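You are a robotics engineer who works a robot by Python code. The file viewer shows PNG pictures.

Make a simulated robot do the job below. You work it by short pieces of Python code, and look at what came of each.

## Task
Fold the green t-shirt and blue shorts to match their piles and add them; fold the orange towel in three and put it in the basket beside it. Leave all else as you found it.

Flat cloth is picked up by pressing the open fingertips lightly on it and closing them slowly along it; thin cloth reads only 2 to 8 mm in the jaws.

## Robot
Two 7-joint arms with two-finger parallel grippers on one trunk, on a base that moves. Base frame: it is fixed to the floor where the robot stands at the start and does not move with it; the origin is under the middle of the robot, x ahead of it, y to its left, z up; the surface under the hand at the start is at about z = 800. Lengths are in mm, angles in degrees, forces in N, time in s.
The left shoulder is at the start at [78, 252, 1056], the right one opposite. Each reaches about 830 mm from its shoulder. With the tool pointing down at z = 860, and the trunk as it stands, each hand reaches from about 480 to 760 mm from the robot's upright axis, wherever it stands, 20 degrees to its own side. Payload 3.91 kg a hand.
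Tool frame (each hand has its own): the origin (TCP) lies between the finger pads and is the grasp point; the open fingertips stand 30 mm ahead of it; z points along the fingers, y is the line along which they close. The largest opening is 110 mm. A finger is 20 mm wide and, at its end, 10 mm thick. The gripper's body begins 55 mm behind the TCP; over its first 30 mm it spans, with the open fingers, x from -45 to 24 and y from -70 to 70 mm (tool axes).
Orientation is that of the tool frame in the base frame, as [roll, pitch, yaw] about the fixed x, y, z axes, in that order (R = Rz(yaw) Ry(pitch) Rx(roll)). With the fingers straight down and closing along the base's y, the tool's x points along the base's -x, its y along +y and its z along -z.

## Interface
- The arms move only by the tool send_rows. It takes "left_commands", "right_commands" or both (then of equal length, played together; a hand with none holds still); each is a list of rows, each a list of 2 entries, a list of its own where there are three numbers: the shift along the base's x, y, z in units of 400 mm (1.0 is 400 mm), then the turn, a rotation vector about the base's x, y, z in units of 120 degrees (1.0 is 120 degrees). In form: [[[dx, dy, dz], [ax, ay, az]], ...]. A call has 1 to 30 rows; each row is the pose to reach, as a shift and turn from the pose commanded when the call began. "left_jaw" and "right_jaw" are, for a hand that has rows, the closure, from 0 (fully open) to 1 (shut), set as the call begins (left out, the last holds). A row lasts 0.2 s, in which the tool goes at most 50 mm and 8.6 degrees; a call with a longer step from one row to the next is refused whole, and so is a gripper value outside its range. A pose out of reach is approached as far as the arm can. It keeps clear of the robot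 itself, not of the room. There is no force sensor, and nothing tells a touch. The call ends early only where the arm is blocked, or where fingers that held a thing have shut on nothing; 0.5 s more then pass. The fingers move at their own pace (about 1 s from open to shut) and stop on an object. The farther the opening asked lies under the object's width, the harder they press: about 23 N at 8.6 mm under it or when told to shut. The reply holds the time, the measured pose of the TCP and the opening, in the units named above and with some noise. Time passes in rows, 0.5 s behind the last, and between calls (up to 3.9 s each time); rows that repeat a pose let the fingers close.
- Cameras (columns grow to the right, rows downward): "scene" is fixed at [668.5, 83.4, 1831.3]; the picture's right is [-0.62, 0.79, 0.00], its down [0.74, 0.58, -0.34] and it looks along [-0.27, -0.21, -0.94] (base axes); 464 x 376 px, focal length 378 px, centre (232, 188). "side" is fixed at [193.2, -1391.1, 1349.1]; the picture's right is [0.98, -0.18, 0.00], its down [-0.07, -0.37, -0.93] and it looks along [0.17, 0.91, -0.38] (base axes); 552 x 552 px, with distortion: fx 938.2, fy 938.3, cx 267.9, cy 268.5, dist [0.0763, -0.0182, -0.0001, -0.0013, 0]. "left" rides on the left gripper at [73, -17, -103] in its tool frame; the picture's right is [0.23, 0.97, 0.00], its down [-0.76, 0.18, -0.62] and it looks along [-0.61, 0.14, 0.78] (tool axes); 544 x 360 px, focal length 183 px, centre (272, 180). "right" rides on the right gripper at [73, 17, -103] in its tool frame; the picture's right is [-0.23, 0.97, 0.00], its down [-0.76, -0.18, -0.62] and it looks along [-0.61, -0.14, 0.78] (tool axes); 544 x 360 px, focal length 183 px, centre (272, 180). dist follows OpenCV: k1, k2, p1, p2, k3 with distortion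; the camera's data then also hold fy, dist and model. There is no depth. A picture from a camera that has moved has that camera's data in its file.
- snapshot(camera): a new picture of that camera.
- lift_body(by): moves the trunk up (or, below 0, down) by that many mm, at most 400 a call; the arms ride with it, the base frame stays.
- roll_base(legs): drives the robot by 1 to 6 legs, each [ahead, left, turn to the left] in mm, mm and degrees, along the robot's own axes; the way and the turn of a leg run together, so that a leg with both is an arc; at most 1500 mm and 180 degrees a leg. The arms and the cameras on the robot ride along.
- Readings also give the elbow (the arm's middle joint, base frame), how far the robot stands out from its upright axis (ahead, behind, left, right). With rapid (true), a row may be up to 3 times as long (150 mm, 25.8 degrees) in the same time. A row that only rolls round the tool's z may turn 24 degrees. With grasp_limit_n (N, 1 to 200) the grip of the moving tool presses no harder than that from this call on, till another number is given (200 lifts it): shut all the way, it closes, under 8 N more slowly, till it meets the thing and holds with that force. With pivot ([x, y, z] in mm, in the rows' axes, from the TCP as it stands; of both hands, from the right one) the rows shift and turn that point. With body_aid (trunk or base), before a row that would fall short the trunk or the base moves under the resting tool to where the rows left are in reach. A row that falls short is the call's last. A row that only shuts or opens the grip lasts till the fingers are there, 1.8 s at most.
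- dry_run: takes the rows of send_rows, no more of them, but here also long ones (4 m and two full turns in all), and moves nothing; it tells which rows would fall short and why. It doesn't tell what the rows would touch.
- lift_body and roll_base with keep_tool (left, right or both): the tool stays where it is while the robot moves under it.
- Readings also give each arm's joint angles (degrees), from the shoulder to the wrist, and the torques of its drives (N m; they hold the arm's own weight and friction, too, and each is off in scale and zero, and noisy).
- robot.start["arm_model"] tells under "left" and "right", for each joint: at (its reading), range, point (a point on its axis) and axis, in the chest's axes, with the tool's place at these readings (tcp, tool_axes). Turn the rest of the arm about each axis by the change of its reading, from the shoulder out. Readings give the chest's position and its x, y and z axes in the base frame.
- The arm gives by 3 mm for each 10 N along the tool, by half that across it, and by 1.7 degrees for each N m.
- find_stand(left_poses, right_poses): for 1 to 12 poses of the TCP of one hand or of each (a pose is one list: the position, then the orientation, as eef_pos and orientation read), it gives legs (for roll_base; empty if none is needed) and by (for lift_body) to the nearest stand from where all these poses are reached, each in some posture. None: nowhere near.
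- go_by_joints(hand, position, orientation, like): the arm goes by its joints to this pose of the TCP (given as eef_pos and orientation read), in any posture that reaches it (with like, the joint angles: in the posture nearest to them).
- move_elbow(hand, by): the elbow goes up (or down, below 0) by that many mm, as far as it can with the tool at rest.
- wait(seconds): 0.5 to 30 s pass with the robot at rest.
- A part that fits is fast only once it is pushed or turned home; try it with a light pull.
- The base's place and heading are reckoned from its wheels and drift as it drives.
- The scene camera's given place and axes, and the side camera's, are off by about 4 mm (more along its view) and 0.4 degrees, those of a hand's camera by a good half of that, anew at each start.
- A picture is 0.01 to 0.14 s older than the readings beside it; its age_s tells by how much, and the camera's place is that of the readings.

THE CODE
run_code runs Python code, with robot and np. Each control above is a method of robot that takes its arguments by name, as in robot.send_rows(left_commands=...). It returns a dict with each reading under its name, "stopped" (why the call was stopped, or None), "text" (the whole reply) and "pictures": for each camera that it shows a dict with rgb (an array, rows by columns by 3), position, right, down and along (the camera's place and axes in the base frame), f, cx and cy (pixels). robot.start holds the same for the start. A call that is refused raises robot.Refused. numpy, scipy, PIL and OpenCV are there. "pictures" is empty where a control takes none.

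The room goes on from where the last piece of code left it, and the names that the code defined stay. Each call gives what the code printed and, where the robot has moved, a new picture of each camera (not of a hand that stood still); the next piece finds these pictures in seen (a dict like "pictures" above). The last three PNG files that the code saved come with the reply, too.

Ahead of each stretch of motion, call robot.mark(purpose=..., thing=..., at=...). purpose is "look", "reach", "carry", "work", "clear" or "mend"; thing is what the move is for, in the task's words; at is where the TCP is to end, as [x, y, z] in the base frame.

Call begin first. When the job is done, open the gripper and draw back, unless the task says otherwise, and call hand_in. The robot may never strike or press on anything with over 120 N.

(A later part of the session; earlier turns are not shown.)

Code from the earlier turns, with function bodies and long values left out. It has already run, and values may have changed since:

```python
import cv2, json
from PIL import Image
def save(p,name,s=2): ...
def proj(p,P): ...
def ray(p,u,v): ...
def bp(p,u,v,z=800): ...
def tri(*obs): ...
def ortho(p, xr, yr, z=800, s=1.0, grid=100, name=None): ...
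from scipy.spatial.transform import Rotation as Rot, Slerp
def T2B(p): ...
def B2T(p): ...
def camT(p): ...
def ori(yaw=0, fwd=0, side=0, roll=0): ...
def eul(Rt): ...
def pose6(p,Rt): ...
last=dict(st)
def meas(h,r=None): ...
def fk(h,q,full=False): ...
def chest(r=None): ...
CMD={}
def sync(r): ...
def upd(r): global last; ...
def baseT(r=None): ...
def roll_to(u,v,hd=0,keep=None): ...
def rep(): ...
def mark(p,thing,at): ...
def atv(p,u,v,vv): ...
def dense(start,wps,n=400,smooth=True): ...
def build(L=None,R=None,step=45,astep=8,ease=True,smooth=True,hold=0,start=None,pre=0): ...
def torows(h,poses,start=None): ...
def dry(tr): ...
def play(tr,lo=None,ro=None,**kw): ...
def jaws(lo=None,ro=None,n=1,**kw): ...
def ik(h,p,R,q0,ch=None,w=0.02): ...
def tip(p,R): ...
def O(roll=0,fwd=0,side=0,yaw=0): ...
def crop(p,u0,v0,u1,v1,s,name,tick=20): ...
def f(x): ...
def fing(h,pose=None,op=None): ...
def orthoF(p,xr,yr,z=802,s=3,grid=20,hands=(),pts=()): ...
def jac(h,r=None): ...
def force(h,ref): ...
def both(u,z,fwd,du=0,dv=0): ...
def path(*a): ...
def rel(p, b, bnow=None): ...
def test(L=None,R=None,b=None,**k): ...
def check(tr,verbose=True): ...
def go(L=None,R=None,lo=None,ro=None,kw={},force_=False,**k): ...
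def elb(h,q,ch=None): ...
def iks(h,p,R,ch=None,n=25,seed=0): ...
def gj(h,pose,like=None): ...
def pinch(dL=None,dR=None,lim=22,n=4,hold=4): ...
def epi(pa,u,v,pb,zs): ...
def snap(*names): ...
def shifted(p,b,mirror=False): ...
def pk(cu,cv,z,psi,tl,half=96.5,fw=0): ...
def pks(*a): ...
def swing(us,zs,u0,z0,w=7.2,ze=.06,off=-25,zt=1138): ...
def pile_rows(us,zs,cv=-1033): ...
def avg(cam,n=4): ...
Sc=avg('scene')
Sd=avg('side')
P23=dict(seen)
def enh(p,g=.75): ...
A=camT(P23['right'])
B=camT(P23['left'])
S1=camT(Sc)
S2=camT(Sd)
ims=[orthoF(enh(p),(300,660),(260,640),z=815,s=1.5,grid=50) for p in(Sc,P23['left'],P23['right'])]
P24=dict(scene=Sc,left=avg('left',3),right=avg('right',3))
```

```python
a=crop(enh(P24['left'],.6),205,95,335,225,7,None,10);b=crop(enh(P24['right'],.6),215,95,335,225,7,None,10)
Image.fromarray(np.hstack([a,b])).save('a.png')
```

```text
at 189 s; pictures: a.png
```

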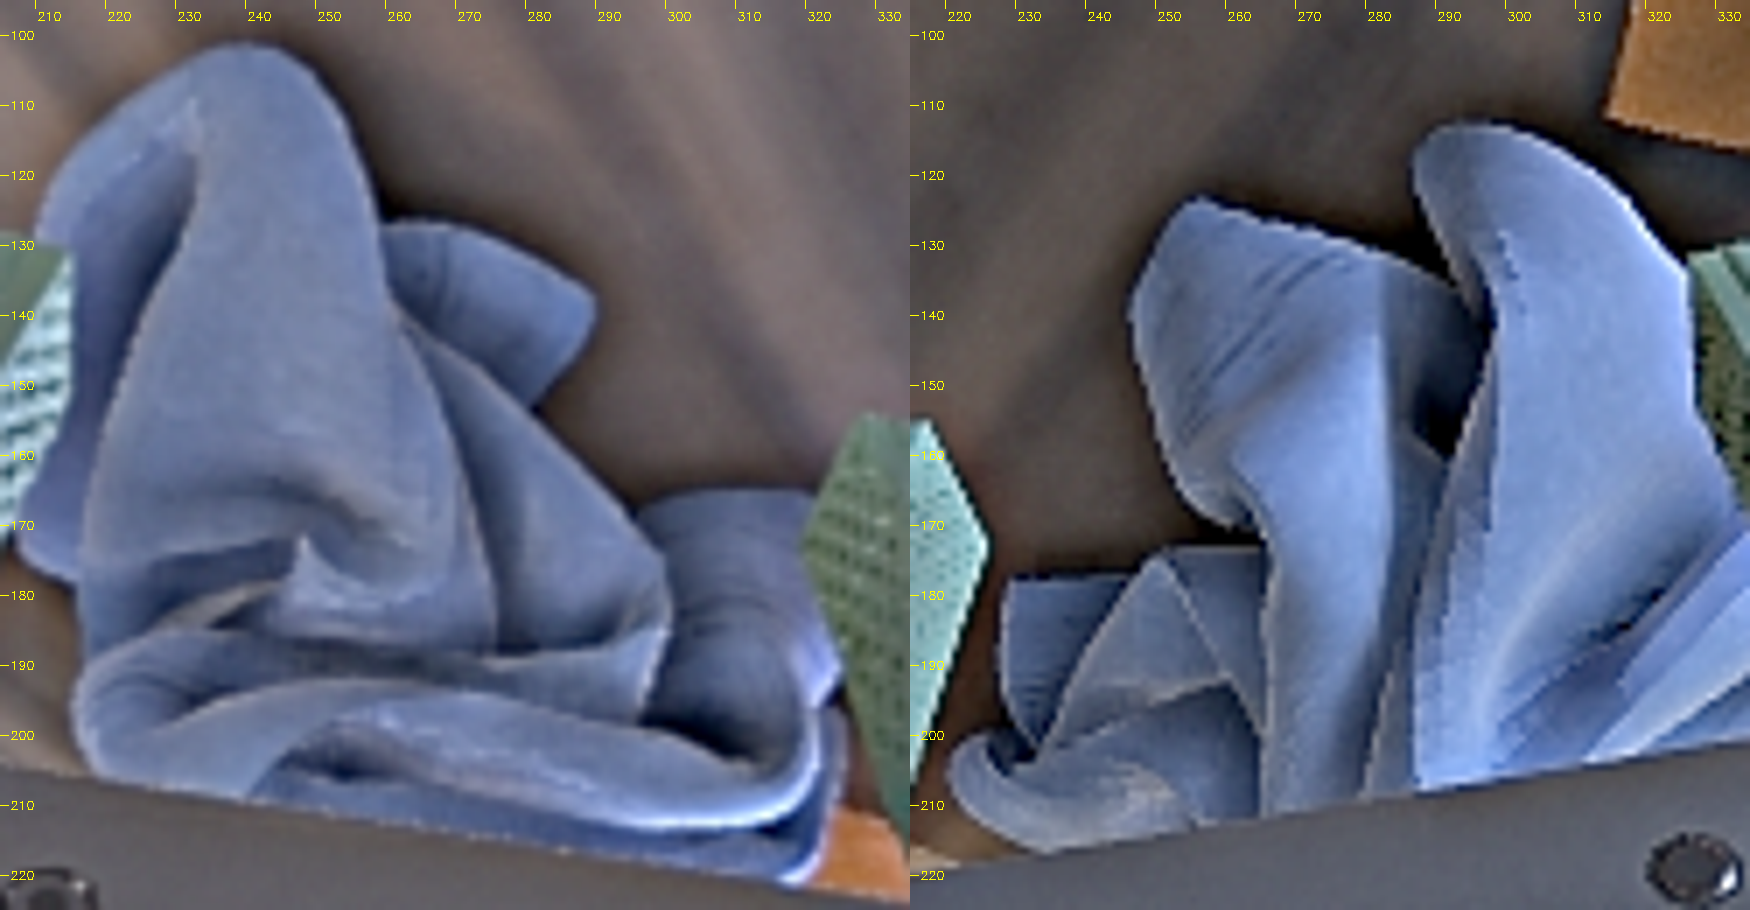

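```python
A=camT(P24['right']);B=camT(P24['left']);B0=camT(P23['left']);A0=camT(P23['right'])
DR=np.array([22,-12,0.])
def camD(p,d=None):
    q=camT(p);q['position']=q['position']+(DR if d is None else d);return q
S1=camD(Sc);S2=camD(Sd)
print('c1',tri((B,290,139),(A,228,177)),tri((B,290,139),(A,228,177),(B0,255,131.5),(S2,387,201)))
print('c1 edges',bp(B,281,153,806),bp(A,245,176.5,806),bp(B,266,127,806),bp(A,229,196,806))
for q in[(255,124),(246,140),(254,167),(275,130),(292,137)]:
    print(q,[(z,bp(A,*q,z).round().tolist()[:2],proj(S1,bp(A,*q,z)).round().tolist(),proj(S2,bp(A,*q,z)).round().tolist()) for z in(803,820,840)])
ims=[orthoF(enh(p,.6),(480,660),(280,540),z=808,s=3,grid=20) for p in(P24['left'],P24['right'])]
Image.fromarray(np.hstack(ims)).save('a.png')
```

```text
c1 (array([578.1, 469.7, 809.8]), [2.8611843267075376, 2.8611843267074484]) (array([579.7, 468.8, 806.4]), [5.088353676455041, 2.6371484863710304, 1.4595596624784704, 5.311774323625407])
c1 edges [546.  454.3 806. ] [553.6 450.6 806. ] [554.5 509.7 806. ] [553.1 517.5 806. ]
(255, 124) [(803, [597.0, 350.0], [232.0, 327.0], [385.0, 223.0]), (820, [600.0, 343.0], [230.0, 325.0], [387.0, 215.0]), (840, [603.0, 336.0], [227.0, 323.0], [389.0, 205.0])]
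(246, 140) [(803, [594.0, 383.0], [239.0, 339.0], [386.0, 217.0]), (820, [597.0, 375.0], [237.0, 336.0], [388.0, 209.0]), (840, [600.0, 365.0], [234.0, 333.0], [389.0, 200.0])]
(254, 167) [(803, [551.0, 422.0], [262.0, 345.0], [365.0, 208.0]), (820, [556.0, 412.0], [258.0, 343.0], [368.0, 201.0]), (840, [563.0, 400.0], [254.0, 339.0], [371.0, 192.0])]
(275, 130) [(803, [565.0, 338.0], [241.0, 316.0], [366.0, 223.0]), (820, [569.0, 332.0], [239.0, 315.0], [368.0, 215.0]), (840, [575.0, 326.0], [236.0, 313.0], [371.0, 206.0])]
(292, 137) [(803, [533.0, 330.0], [251.0, 308.0], [347.0, 223.0]), (820, [540.0, 325.0], [248.0, 307.0], [351.0, 215.0]), (840, [547.0, 319.0], [244.0, 306.0], [355.0, 206.0])]
at 189 s; pictures: a.png
```

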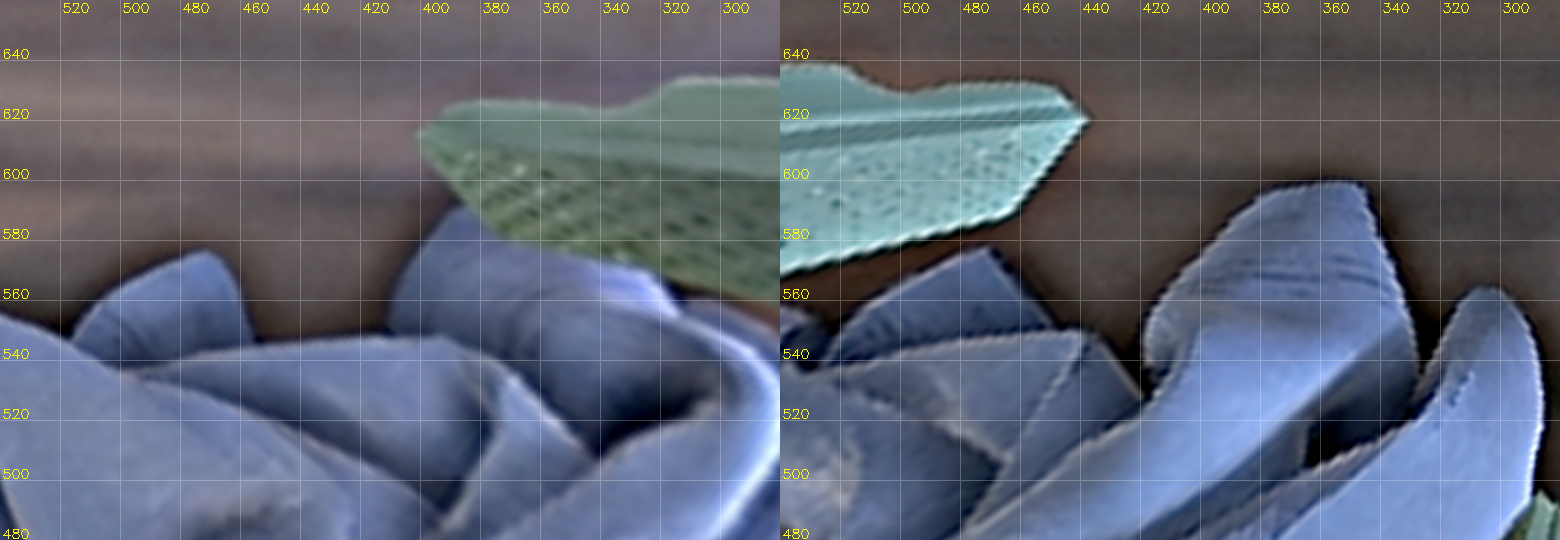

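```python
def OL(roll,lean=0,side=0):
    # roll about vertical, then lean about the tool's closing axis (+: fingers point along tool -x, i.e. away from the camera side), side about tool x
    return ori(0,0,0,roll)@Rot.from_euler('y',-lean,degrees=True).as_matrix()@Rot.from_euler('x',side,degrees=True).as_matrix()
RL=OL(-160,22);print(RL[:,2])
mark('reach','blue shorts',[568,480,830])
go([tip([590,500,900],OL(-155,14)),tip([567,480,835],RL)],[tip([600,290,965],O(120,0)),tip([600,280,965],O(100,0))],lo=40,ro=45)
```

```text
[-0.4 -0.1 -0.9]
left at [577.  484.1 862.8] err [-0.6  0.3 -0. ] ang 0.1 open 40.5
right at [599.7 279.2 995.1] err [-0.3 -0.8  0.1] ang 0.3 open 45.1
at 191 s; pictures: scene, right, left, side
```

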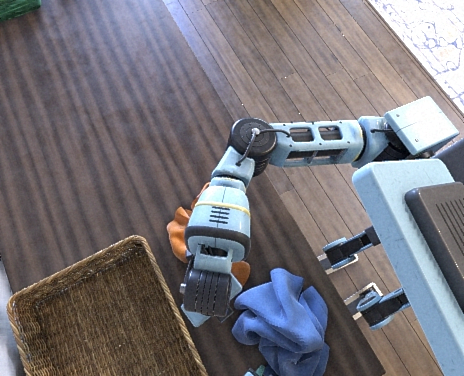

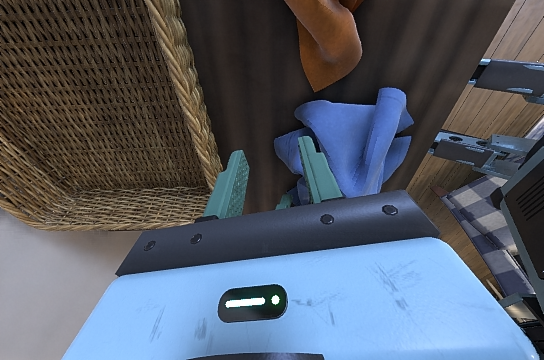

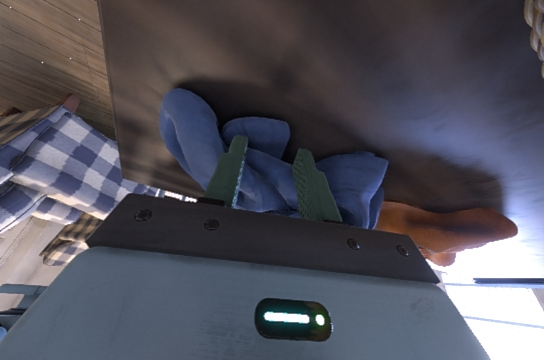

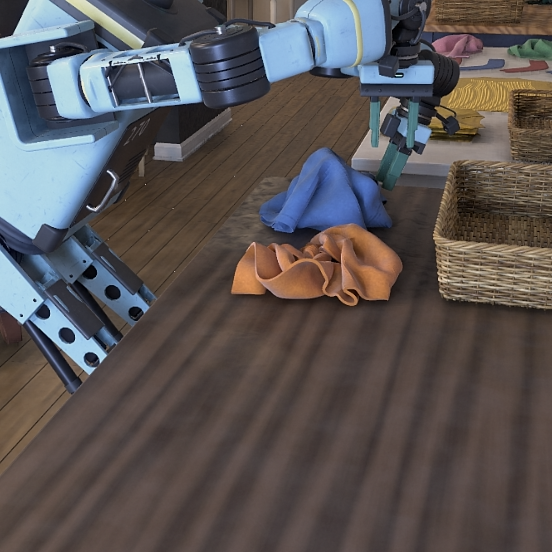

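```python
P25=dict(seen)
a=orthoF(enh(P25['left'],.7),(490,630),(410,550),z=806,s=5,hands=[('left',tip([557,477,804],RL),40)])
b=crop(enh(P25['left'],.7),190,60,365,235,4,None)
Image.fromarray(np.hstack([a,b])).save('a.png')
```

```text
at 191 s; pictures: a.png
```

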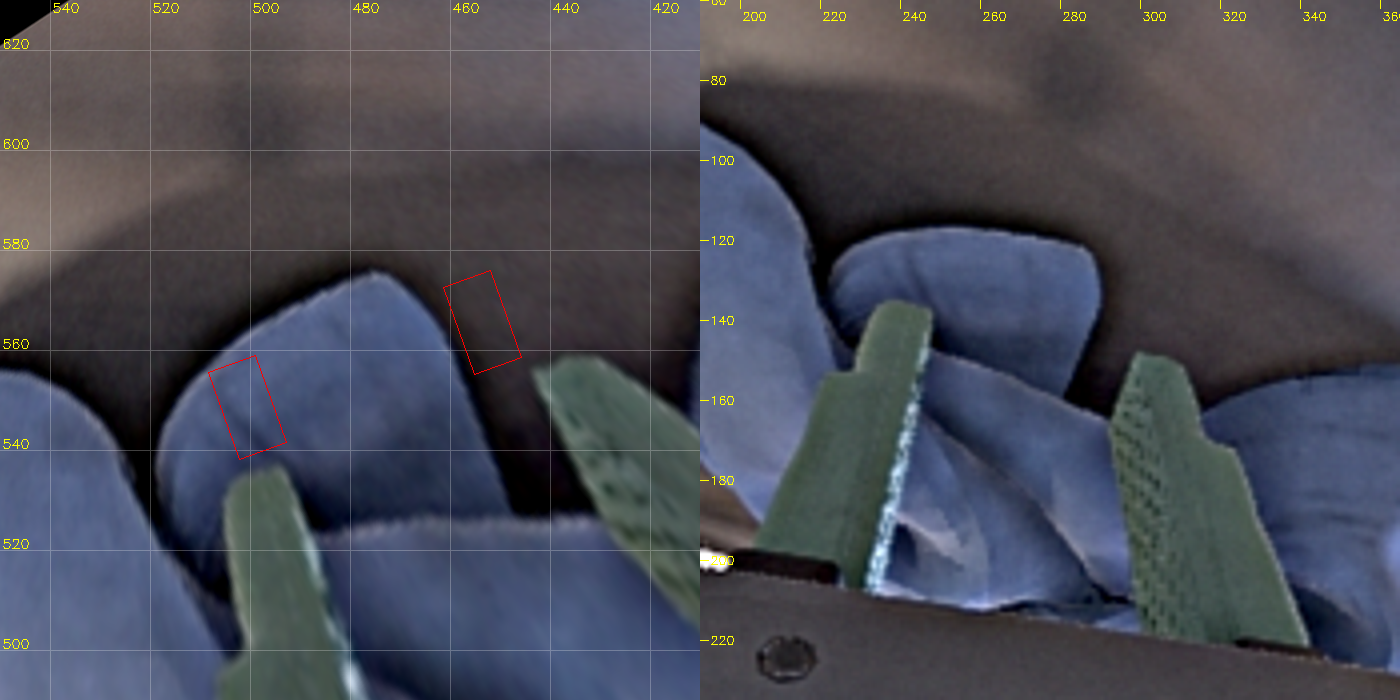

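```python
go([tip([557,476,818],RL)],step=15);ref=dict(last)
go([tip([553,474.5,802.5],RL)],step=8);print(force('left',ref))
```

```text
left at [566.6 479.9 846. ] err [-0.9  0.   0.2] ang 0.2 open 40.5
left at [563.5 478.3 832.4] err [-0.1 -0.   2.1] ang 0.2 open 40.3
[ 2.3 -1.1  5. ]
at 193 s; pictures: scene, left, side
```

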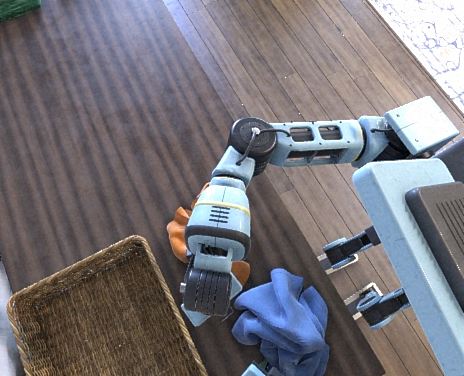

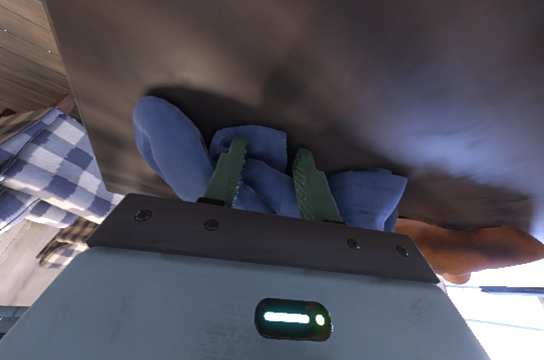

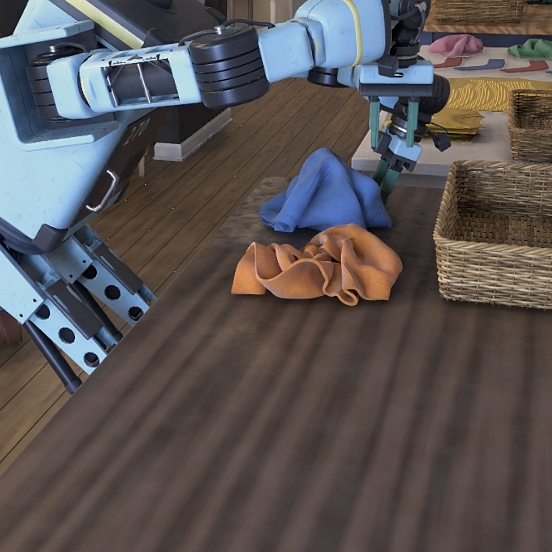

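```python
pinch([-2,6,0],None,n=3,hold=4)
if last['left_opening']>1.5:
    go([tip([575,492,812],OL(-155,20)),tip([600,530,835],OL(-130,15))],[tip([595,320,920],O(95,0)),tip([586,362,850],O(90,0))],step=25,kw=dict(grasp_limit_n=200))
```

```text
left at [561.5 483.5 832.3] err [-0.  -0.9  2. ] ang 0.2 open 2.7
left at [604.7 535.9 864.3] err [-0.3 -0.   0.3] ang 0.0 open 2.6
right at [585.7 362.  880. ] err [-0.3 -0.   0. ] ang 0.1 open 45.1
at 197 s; pictures: scene, right, left, side
```

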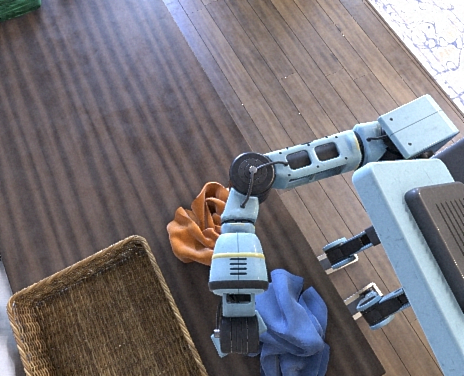

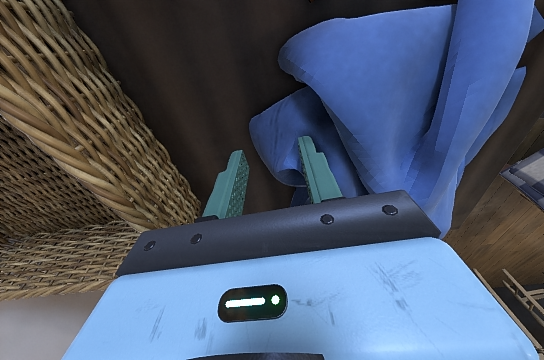

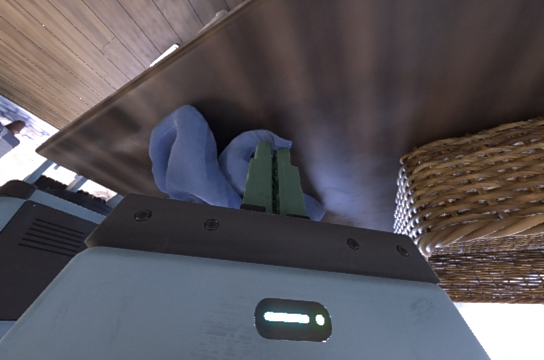

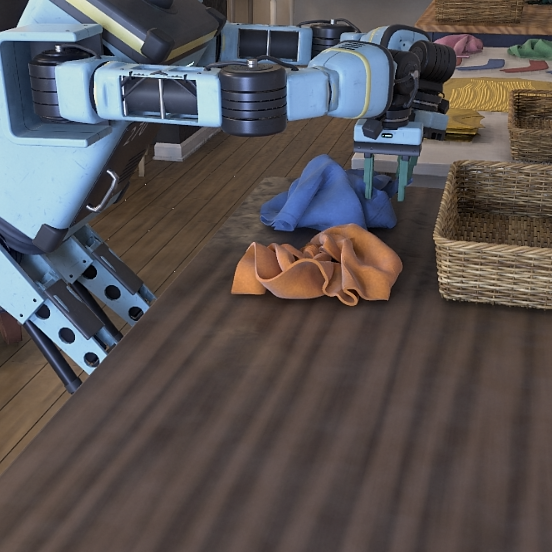

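```python
P26=dict(seen)
a=orthoF(enh(P26['right'],.7),(500,640),(300,440),z=806,s=5,hands=['right'])
b=crop(enh(P26['right'],.7),220,60,360,200,5,None)
Image.fromarray(np.hstack([a,b])).save('a.png')
```

```text
at 197 s; pictures: a.png
```

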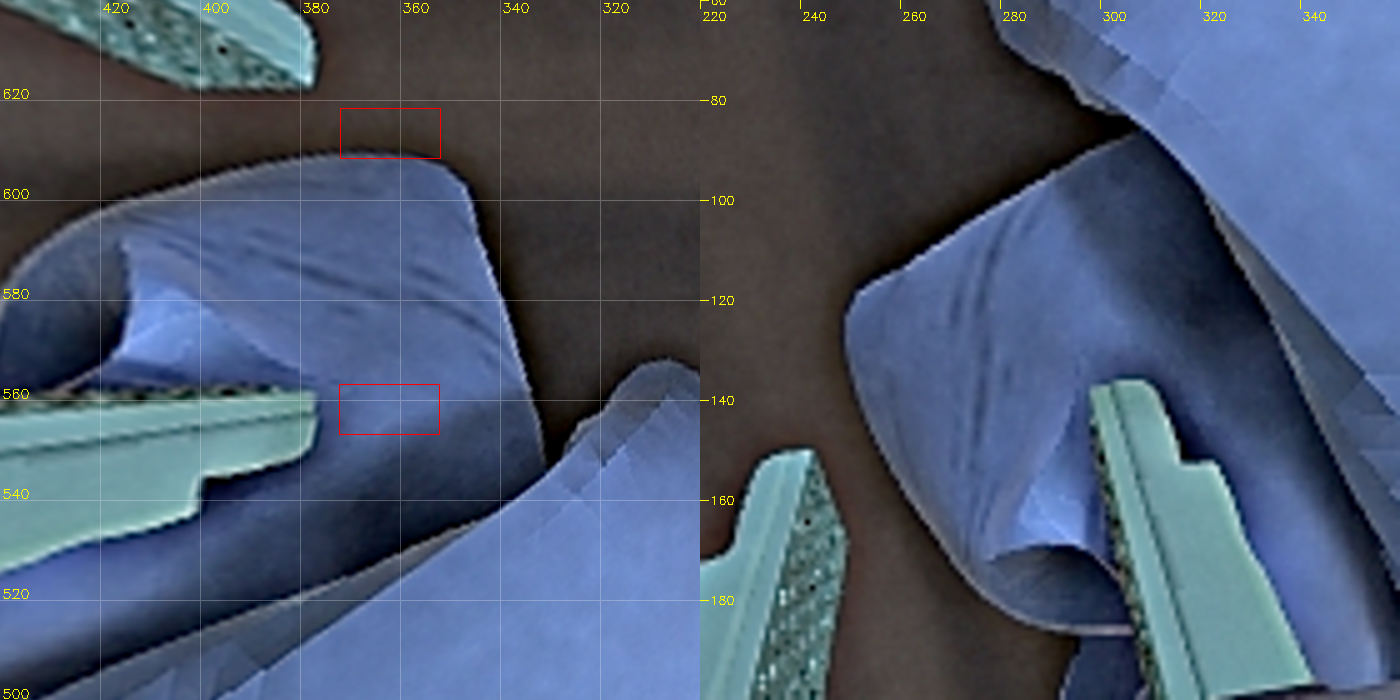

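```python
mark('reach','blue shorts',[594,362,830])
RR=O(90,0)
go(R=[tip([594,362,816],RR)],step=15);ref=dict(last)
go(R=[tip([594,362,799.5],RR)],step=8);print(force('right',ref))
```

```text
right at [593.9 361.5 846.4] err [-0.1 -0.5  0.4] ang 0.1 open 45.1
right at [593.8 361.  836.1] err [-0.2 -1.   6.6] ang 0.2 open 44.9
[-1.5 -4.1 12.6]
at 199 s; pictures: scene, right, side
```

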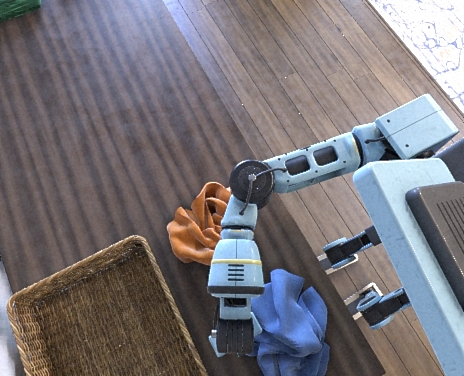

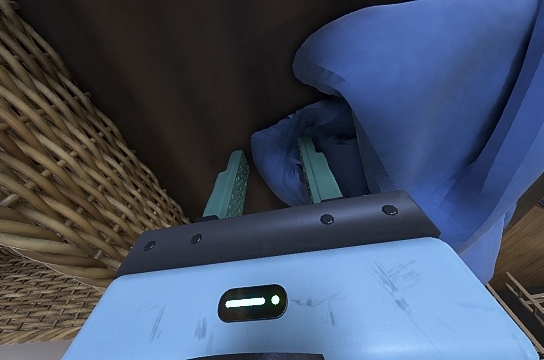

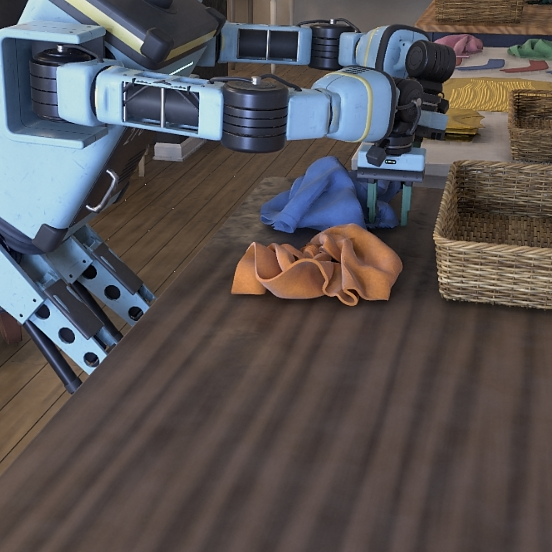

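```python
CMD['right']=CMD['right']
pinch(None,[-8,0,3],n=3,hold=5);
```

```text
right at [586.7 362.2 836.1] err [0.7 0.2 3.6] ang 0.2 open 6.5
at 201 s; pictures: scene, right, side
```

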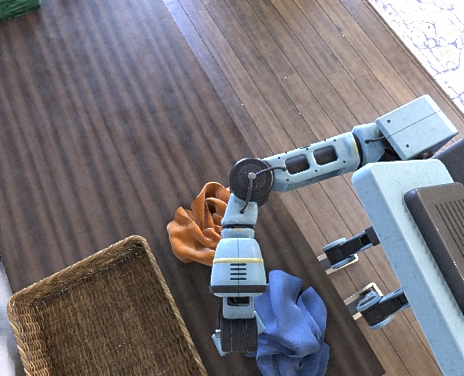

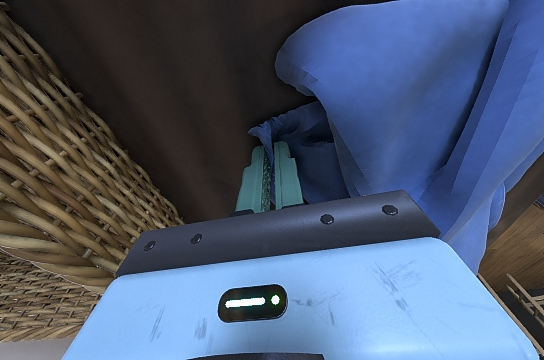

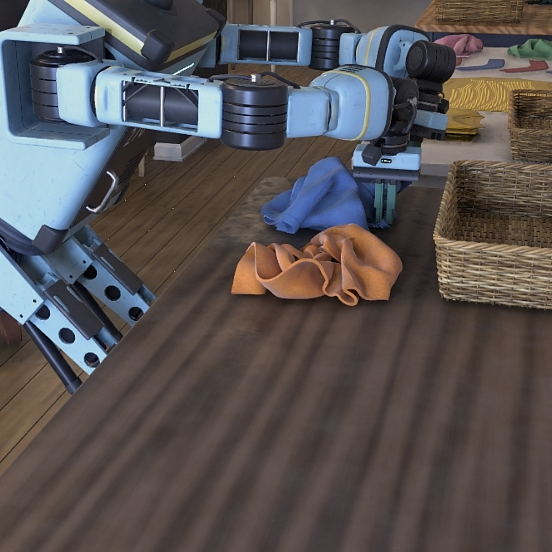

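```python
mark('carry','blue shorts',[560,450,1100])
go([tip([595,540,900],OL(-110,8)),tip([575,560,1080],O(-90,25))],[tip([588,358,890],O(90,3)),tip([575,335,1080],O(90,25))],step=28,kw=dict(grasp_limit_n=200));
```

```text
left at [ 561.5  559.7 1107.9] err [-0.8 -0.3  0.7] ang 0.4 open 2.6
right at [ 562.5  334.5 1107. ] err [ 0.1 -0.5 -0.2] ang 0.1 open 5.6
at 204 s; pictures: scene, right, left, side
```

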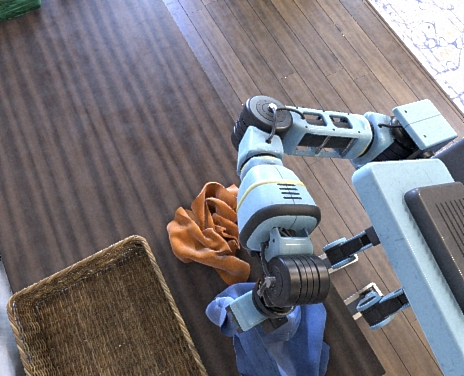

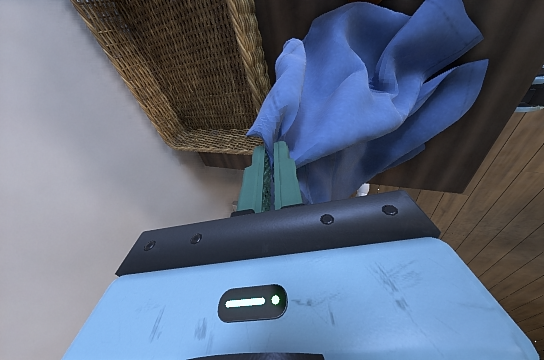

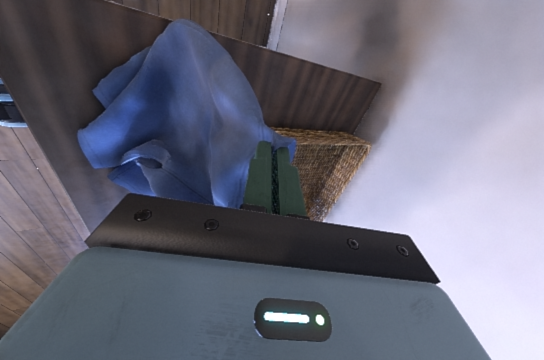

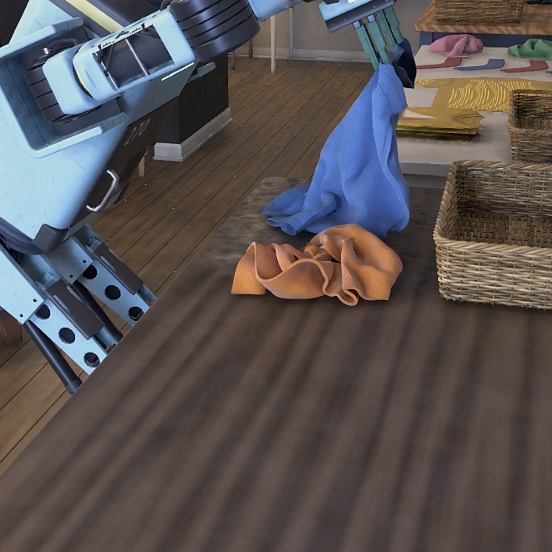

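```python
def inw(h,fwd,i): # closing along u when fwd=0; fingers lean inward by i
    return O(-90 if h=='left' else 90,fwd)@Rot.from_euler('y',-i,degrees=True).as_matrix()
go([tip([565,570,1220],inw('left',42,18)),tip([550,575,1350],inw('left',55,38))],[tip([565,325,1220],inw('right',42,18)),tip([550,315,1350],inw('right',55,38))],step=32); rep()
```

```text
left at [ 529.3  588.2 1364.2] err [-1.3 -5.3  0.6] ang 0.9 open 2.6
right at [ 530.   301.6 1362.5] err [-0.7  5.  -1.1] ang 0.8 open 5.1
left [ 529.3  588.2 1364.2] z [ 0.6 -0.6 -0.5] y [ 0.6 -0.   0.8] open 2.6 q [153, 41, -57, 89, 99, -80, -48] elb [ 329.  880. 1206.]
right [ 530.   301.6 1362.5] z [ 0.6  0.6 -0.5] y [-0.6 -0.  -0.8] open 5.1 q [153, 36, -58, 87, 98, -78, -48] elb [ 323.    2. 1213.]
t 207.1 base [ 14.4 437.1  -2. ] chest [  79.  435. 1067.] out [550.0, 310.0, 530.0, 510.0] trunk [-319.0, 195.0]
at 207 s; pictures: scene, right, left, side
```

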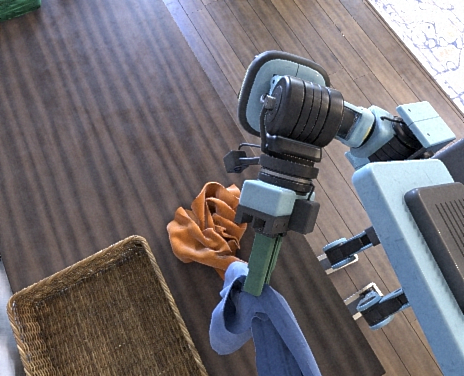

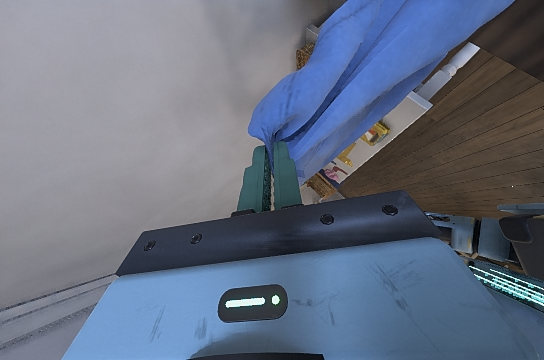

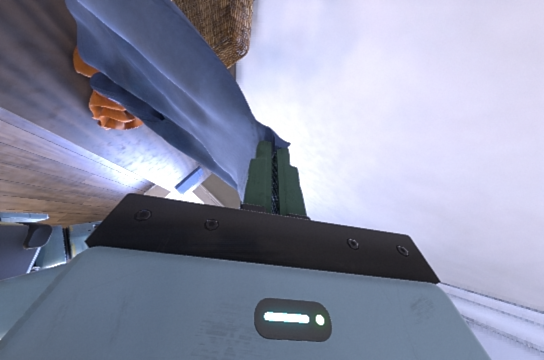

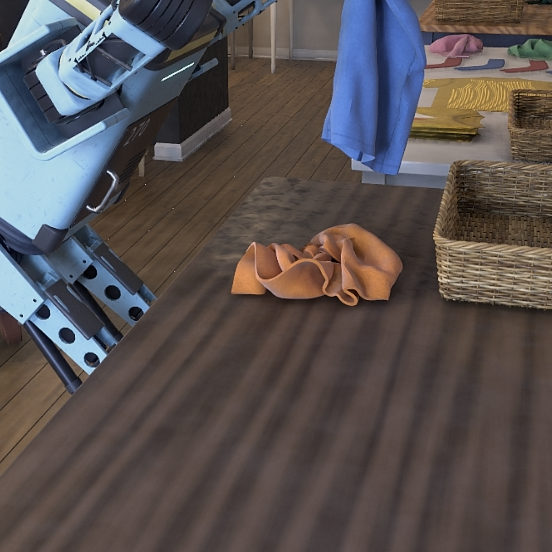

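```python
p,R=CMD['right']; go(R=[(p+[0,14,0],R)],step=15)
P27=snap('scene','right','left')
a=crop(enh(P27['scene'],.8),190,236,330,376,5,None);b=crop(enh(P27['right'],.8),235,60,375,200,5,None)
Image.fromarray(np.hstack([a,b])).save('a.png')
```

```text
right at [ 530.1  312.2 1364. ] err [-0.6  1.6  0.4] ang 0.4 open 5.1
at 214 s; pictures: scene, right, left, side, a.png
```

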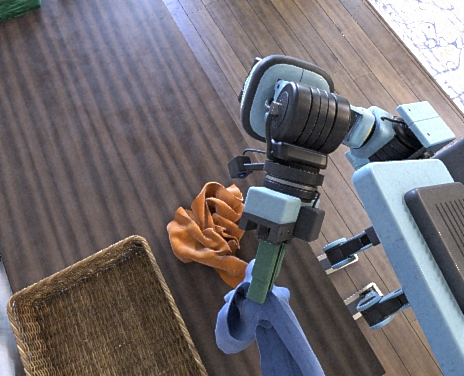

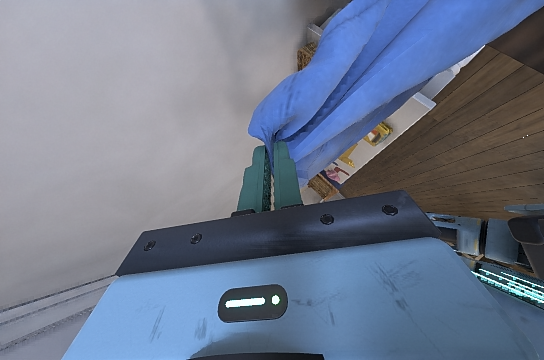

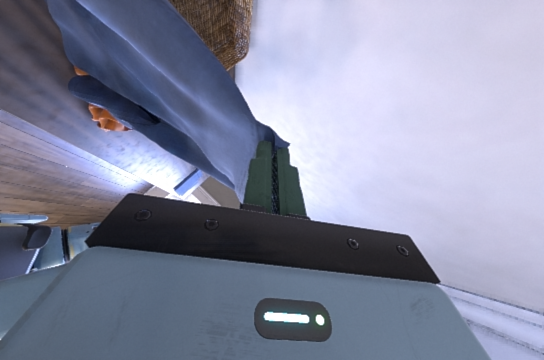

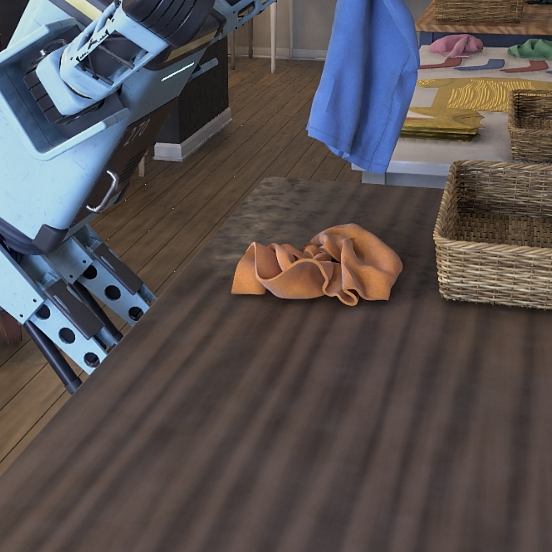

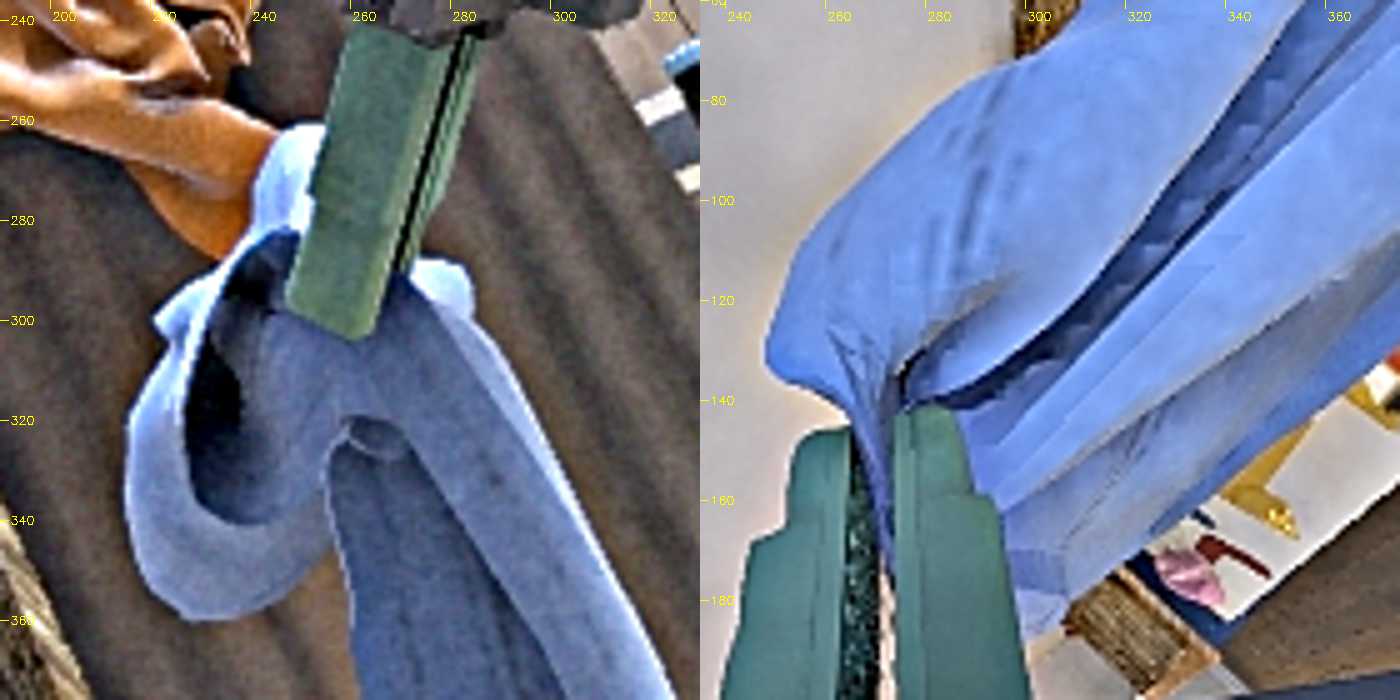

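```python
S2=camD(P27['side'])
print([atv(S2,375,173,vv).round() for vv in(280,400,520)], 'towel top',tri((camT(Sd),350,224),(camT(Sc),205,232)))
vL,vR=569,334
def two(u,z,fwd,i=0,c=None,d=None,du=0):
    c=(vL+vR)/2 if c is None else c; d=(vL-vR) if d is None else d
    return tip([u+du/2,c+d/2,z],inw('left',fwd,i)),tip([u-du/2,c-d/2,z],inw('right',fwd,i))
def twos(*a):
    w=[two(*x) for x in a]; return [x[0] for x in w],[x[1] for x in w]
print([ (CMD[h][0]+30*CMD[h][1][:,2]).round() for h in CMD])
```

```text
[array([584., 280., 912.]), array([569., 400., 876.]), array([553., 520., 841.])] towel top (array([541.4, 127.4, 879.6]), [8.872152778933486, 8.872152778933712])
[array([ 550.,  575., 1350.]), array([ 550.,  329., 1350.])]
at 214 s; pictures: none, as the robot has not moved
```

```python
vL,vR=573,333
mark('carry','blue shorts',[600,-400,1400])
go(*twos((560,1385,62,15)),step=30)
roll_to(60,-400,0); rep()
```

```text
left at [ 533.8  580.9 1398.1] err [-0.6  0.1 -0.5] ang 0.2 open 2.6
right at [ 534.1  324.6 1398.7] err [-0.3 -0.6  0.1] ang 0.0 open 5.1
base [  64.  -413.5   -0.8] None
left [ 579.1 -258.9 1398.8] z [ 0.9 -0.2 -0.5] y [0.5 0.  0.9] open 2.6 q [161, 31, -60, 86, 78, -94, -41] elb [ 369.  -13. 1254.]
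right [ 584.4 -514.7 1398.4] z [ 0.8  0.3 -0.5] y [-0.5 -0.  -0.9] open 5.1 q [160, 23, -59, 82, 74, -94, -40] elb [ 384. -775. 1260.]
t 223.5 base [  64.  -413.5   -0.8] chest [ 127. -414. 1067.] out [550.0, 310.0, 480.0, 440.0] trunk [-319.0, 195.0]
at 224 s; pictures: scene, right, left, side
```

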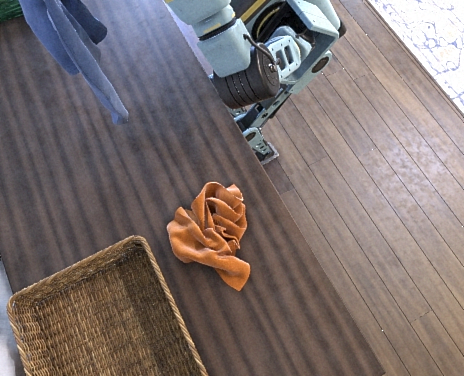

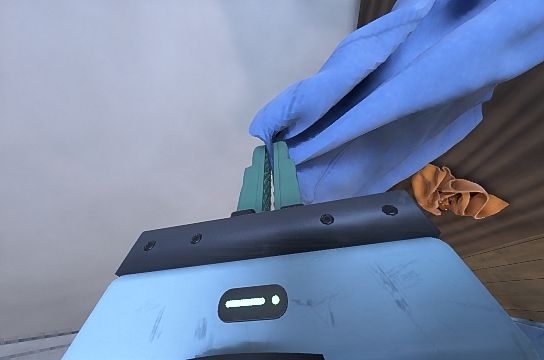

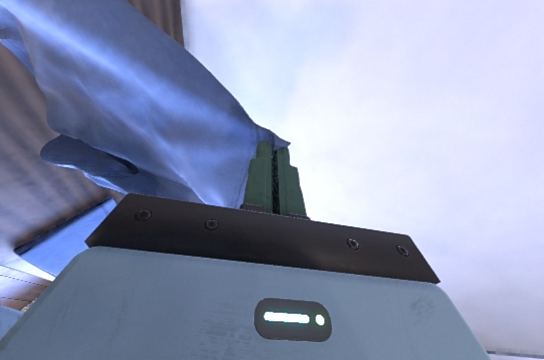

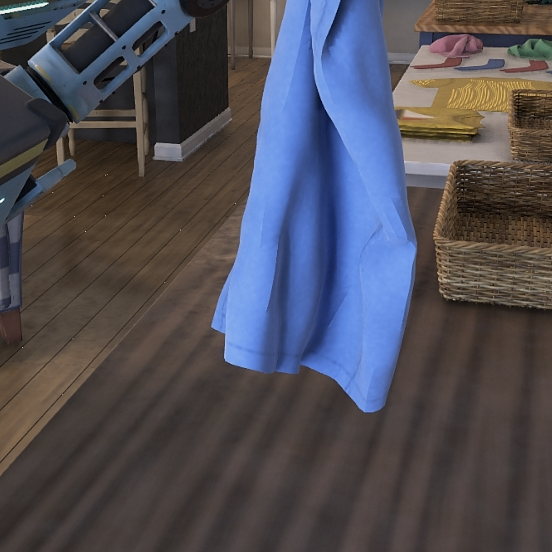

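```python
vL,vR=-267,-507
W=twos((780,1360,66,8),(875,1315,70,3),(835,1255,66,0),(700,1115,50,0),(545,950,28,0),(440,855,10,0),(415,835,5,0))
mark('work','blue shorts',[415,-387,865])
go(*W,step=38); rep()
```

```text
left at [ 411.5 -266.1  865.1] err [-0.8  0.9  0.2] ang 0.2 open 2.6
right at [ 412.  -505.9  865. ] err [-0.4  1.1  0.1] ang 0.0 open 4.4
left [ 411.5 -266.1  865.1] z [ 0.1  0.  -1. ] y [1.  0.  0.1] open 2.6 q [113, 43, -81, 141, 82, -98, 8] elb [ 408.   40. 1019.]
right [ 412.  -505.9  865. ] z [ 0.1 -0.  -1. ] y [-1.   0.  -0.1] open 4.4 q [114, 30, -83, 135, 82, -99, 13] elb [ 440. -809. 1016.]
t 230.5 base [  64.1 -413.3   -0.8] chest [ 126. -414. 1068.] out [440.0, 310.0, 520.0, 460.0] trunk [-319.0, 195.0]
at 231 s; pictures: scene, right, left, side
```

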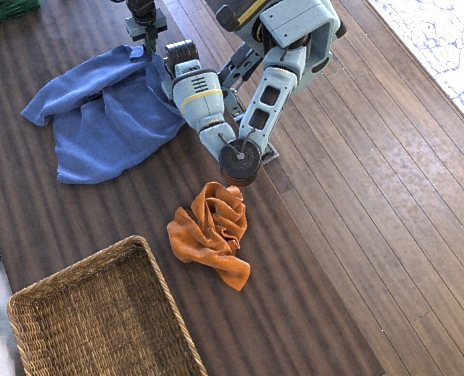

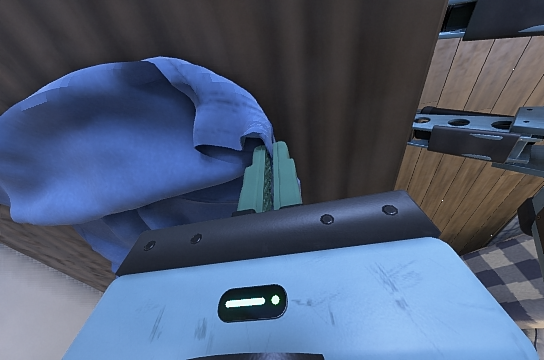

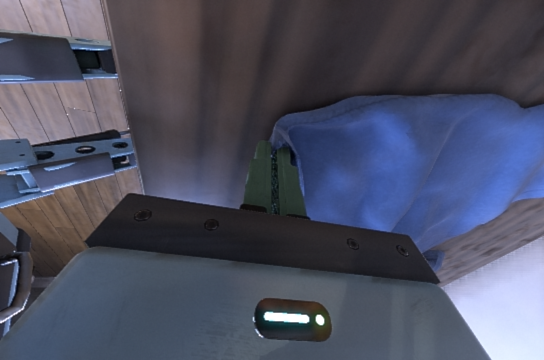

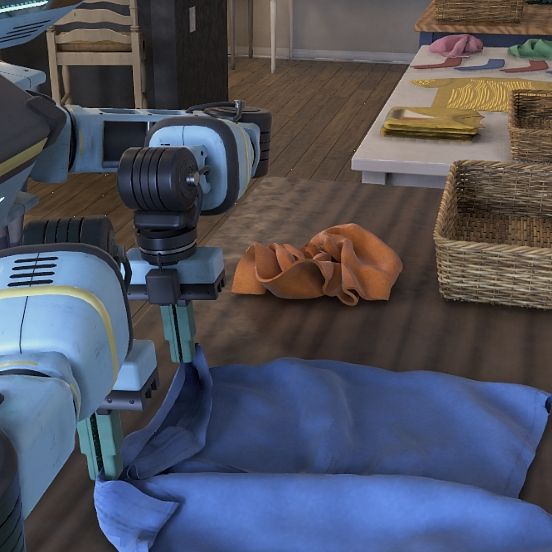

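```python
go(R=[tip([413,-507,818],O(90,3))],step=15);jaws(None,45)
go(R=[tip([410,-510,870],O(90,3)),tip([450,-560,930],O(90,0))],ro=60,step=35)
P28=snap('right','scene')
Image.fromarray(orthoF(enh(P28['scene'],.8),(330,950),(-750,-100),z=812,s=1.4,grid=50)).save('a.png')
save(enh(P28['right'],.8),'b.png',2)
```

```text
right at [ 411.1 -506.   848.2] err [-0.4  1.   0.2] ang 0.1 open 4.4
right at [ 410.9 -506.1  848.2] err [-0.6  0.9  0.2] ang 0.1 open 44.5
right at [ 449.5 -559.9  960.4] err [-0.5  0.1  0.4] ang 0.1 open 59.5
at 234 s; pictures: scene, right, side, a.png, b.png
```

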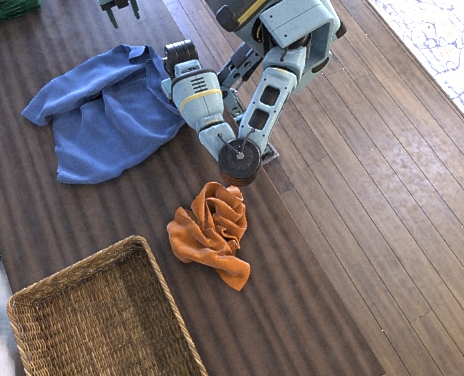

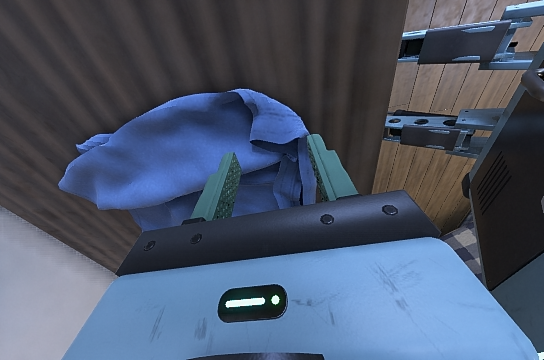

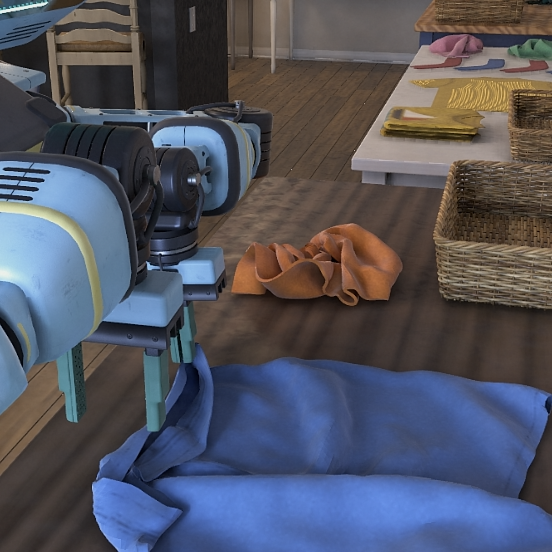

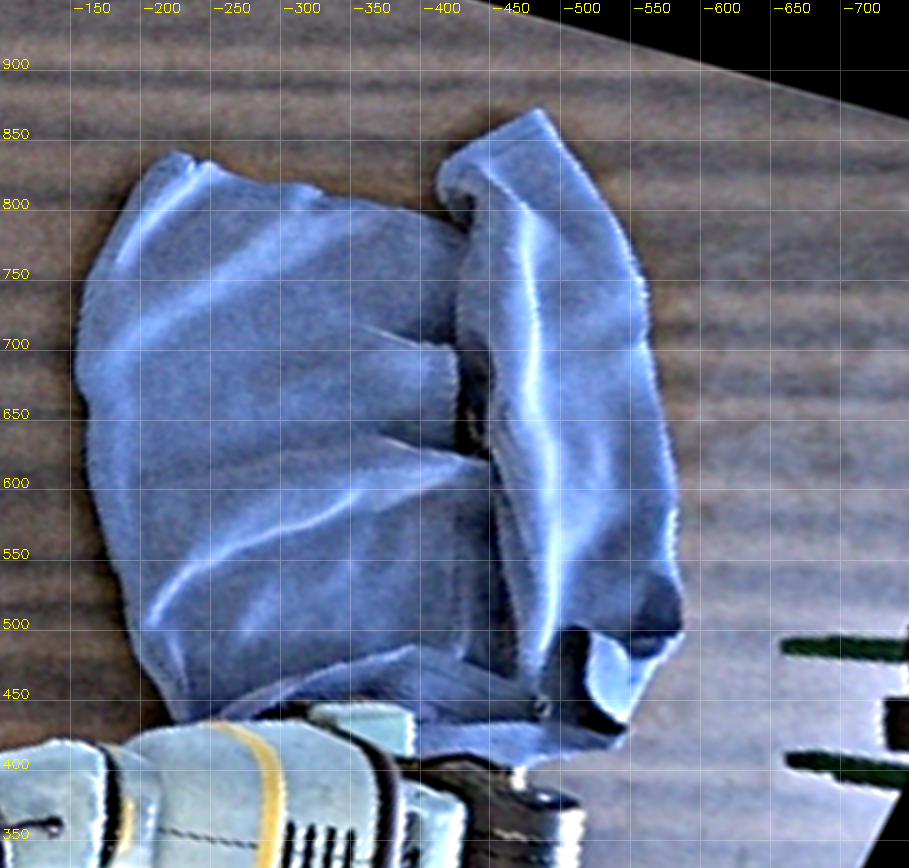

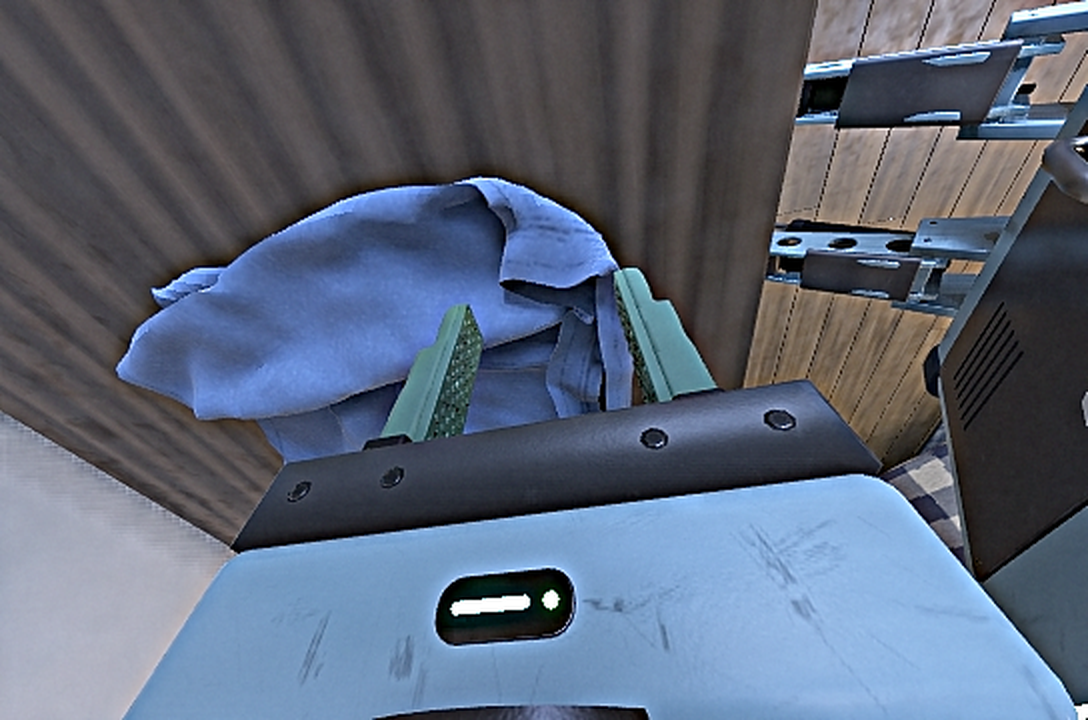

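```python
P28=snap('side','right','scene');A=camT(P28['right'])
# drift: the left fingertips as the side camera sees them
tl=meas('left')[0]+30*meas('left')[1][:,2]; print('tip',tl,proj(camT(P28['side']),tl),proj(camT(P28['scene']),meas('right')[0]+30*meas('right')[1][:,2]))
a=crop(enh(P28['right'],.8),220,75,340,215,6,None,10);b=crop(enh(P28['side'],.8),80,412,220,552,6,None,10)
Image.fromarray(np.hstack([a,b])).save('a.png')
print(tri((A,250,141),(camT(P28['side']),181,511)))
```

```text
tip [ 414.5 -266.1  835. ] [177. 360.] [129.6  17.9]
(array([ 498.6, -512.5,  812. ]), [6.993501707588986, 6.993501707588942])
at 234 s; pictures: a.png
```

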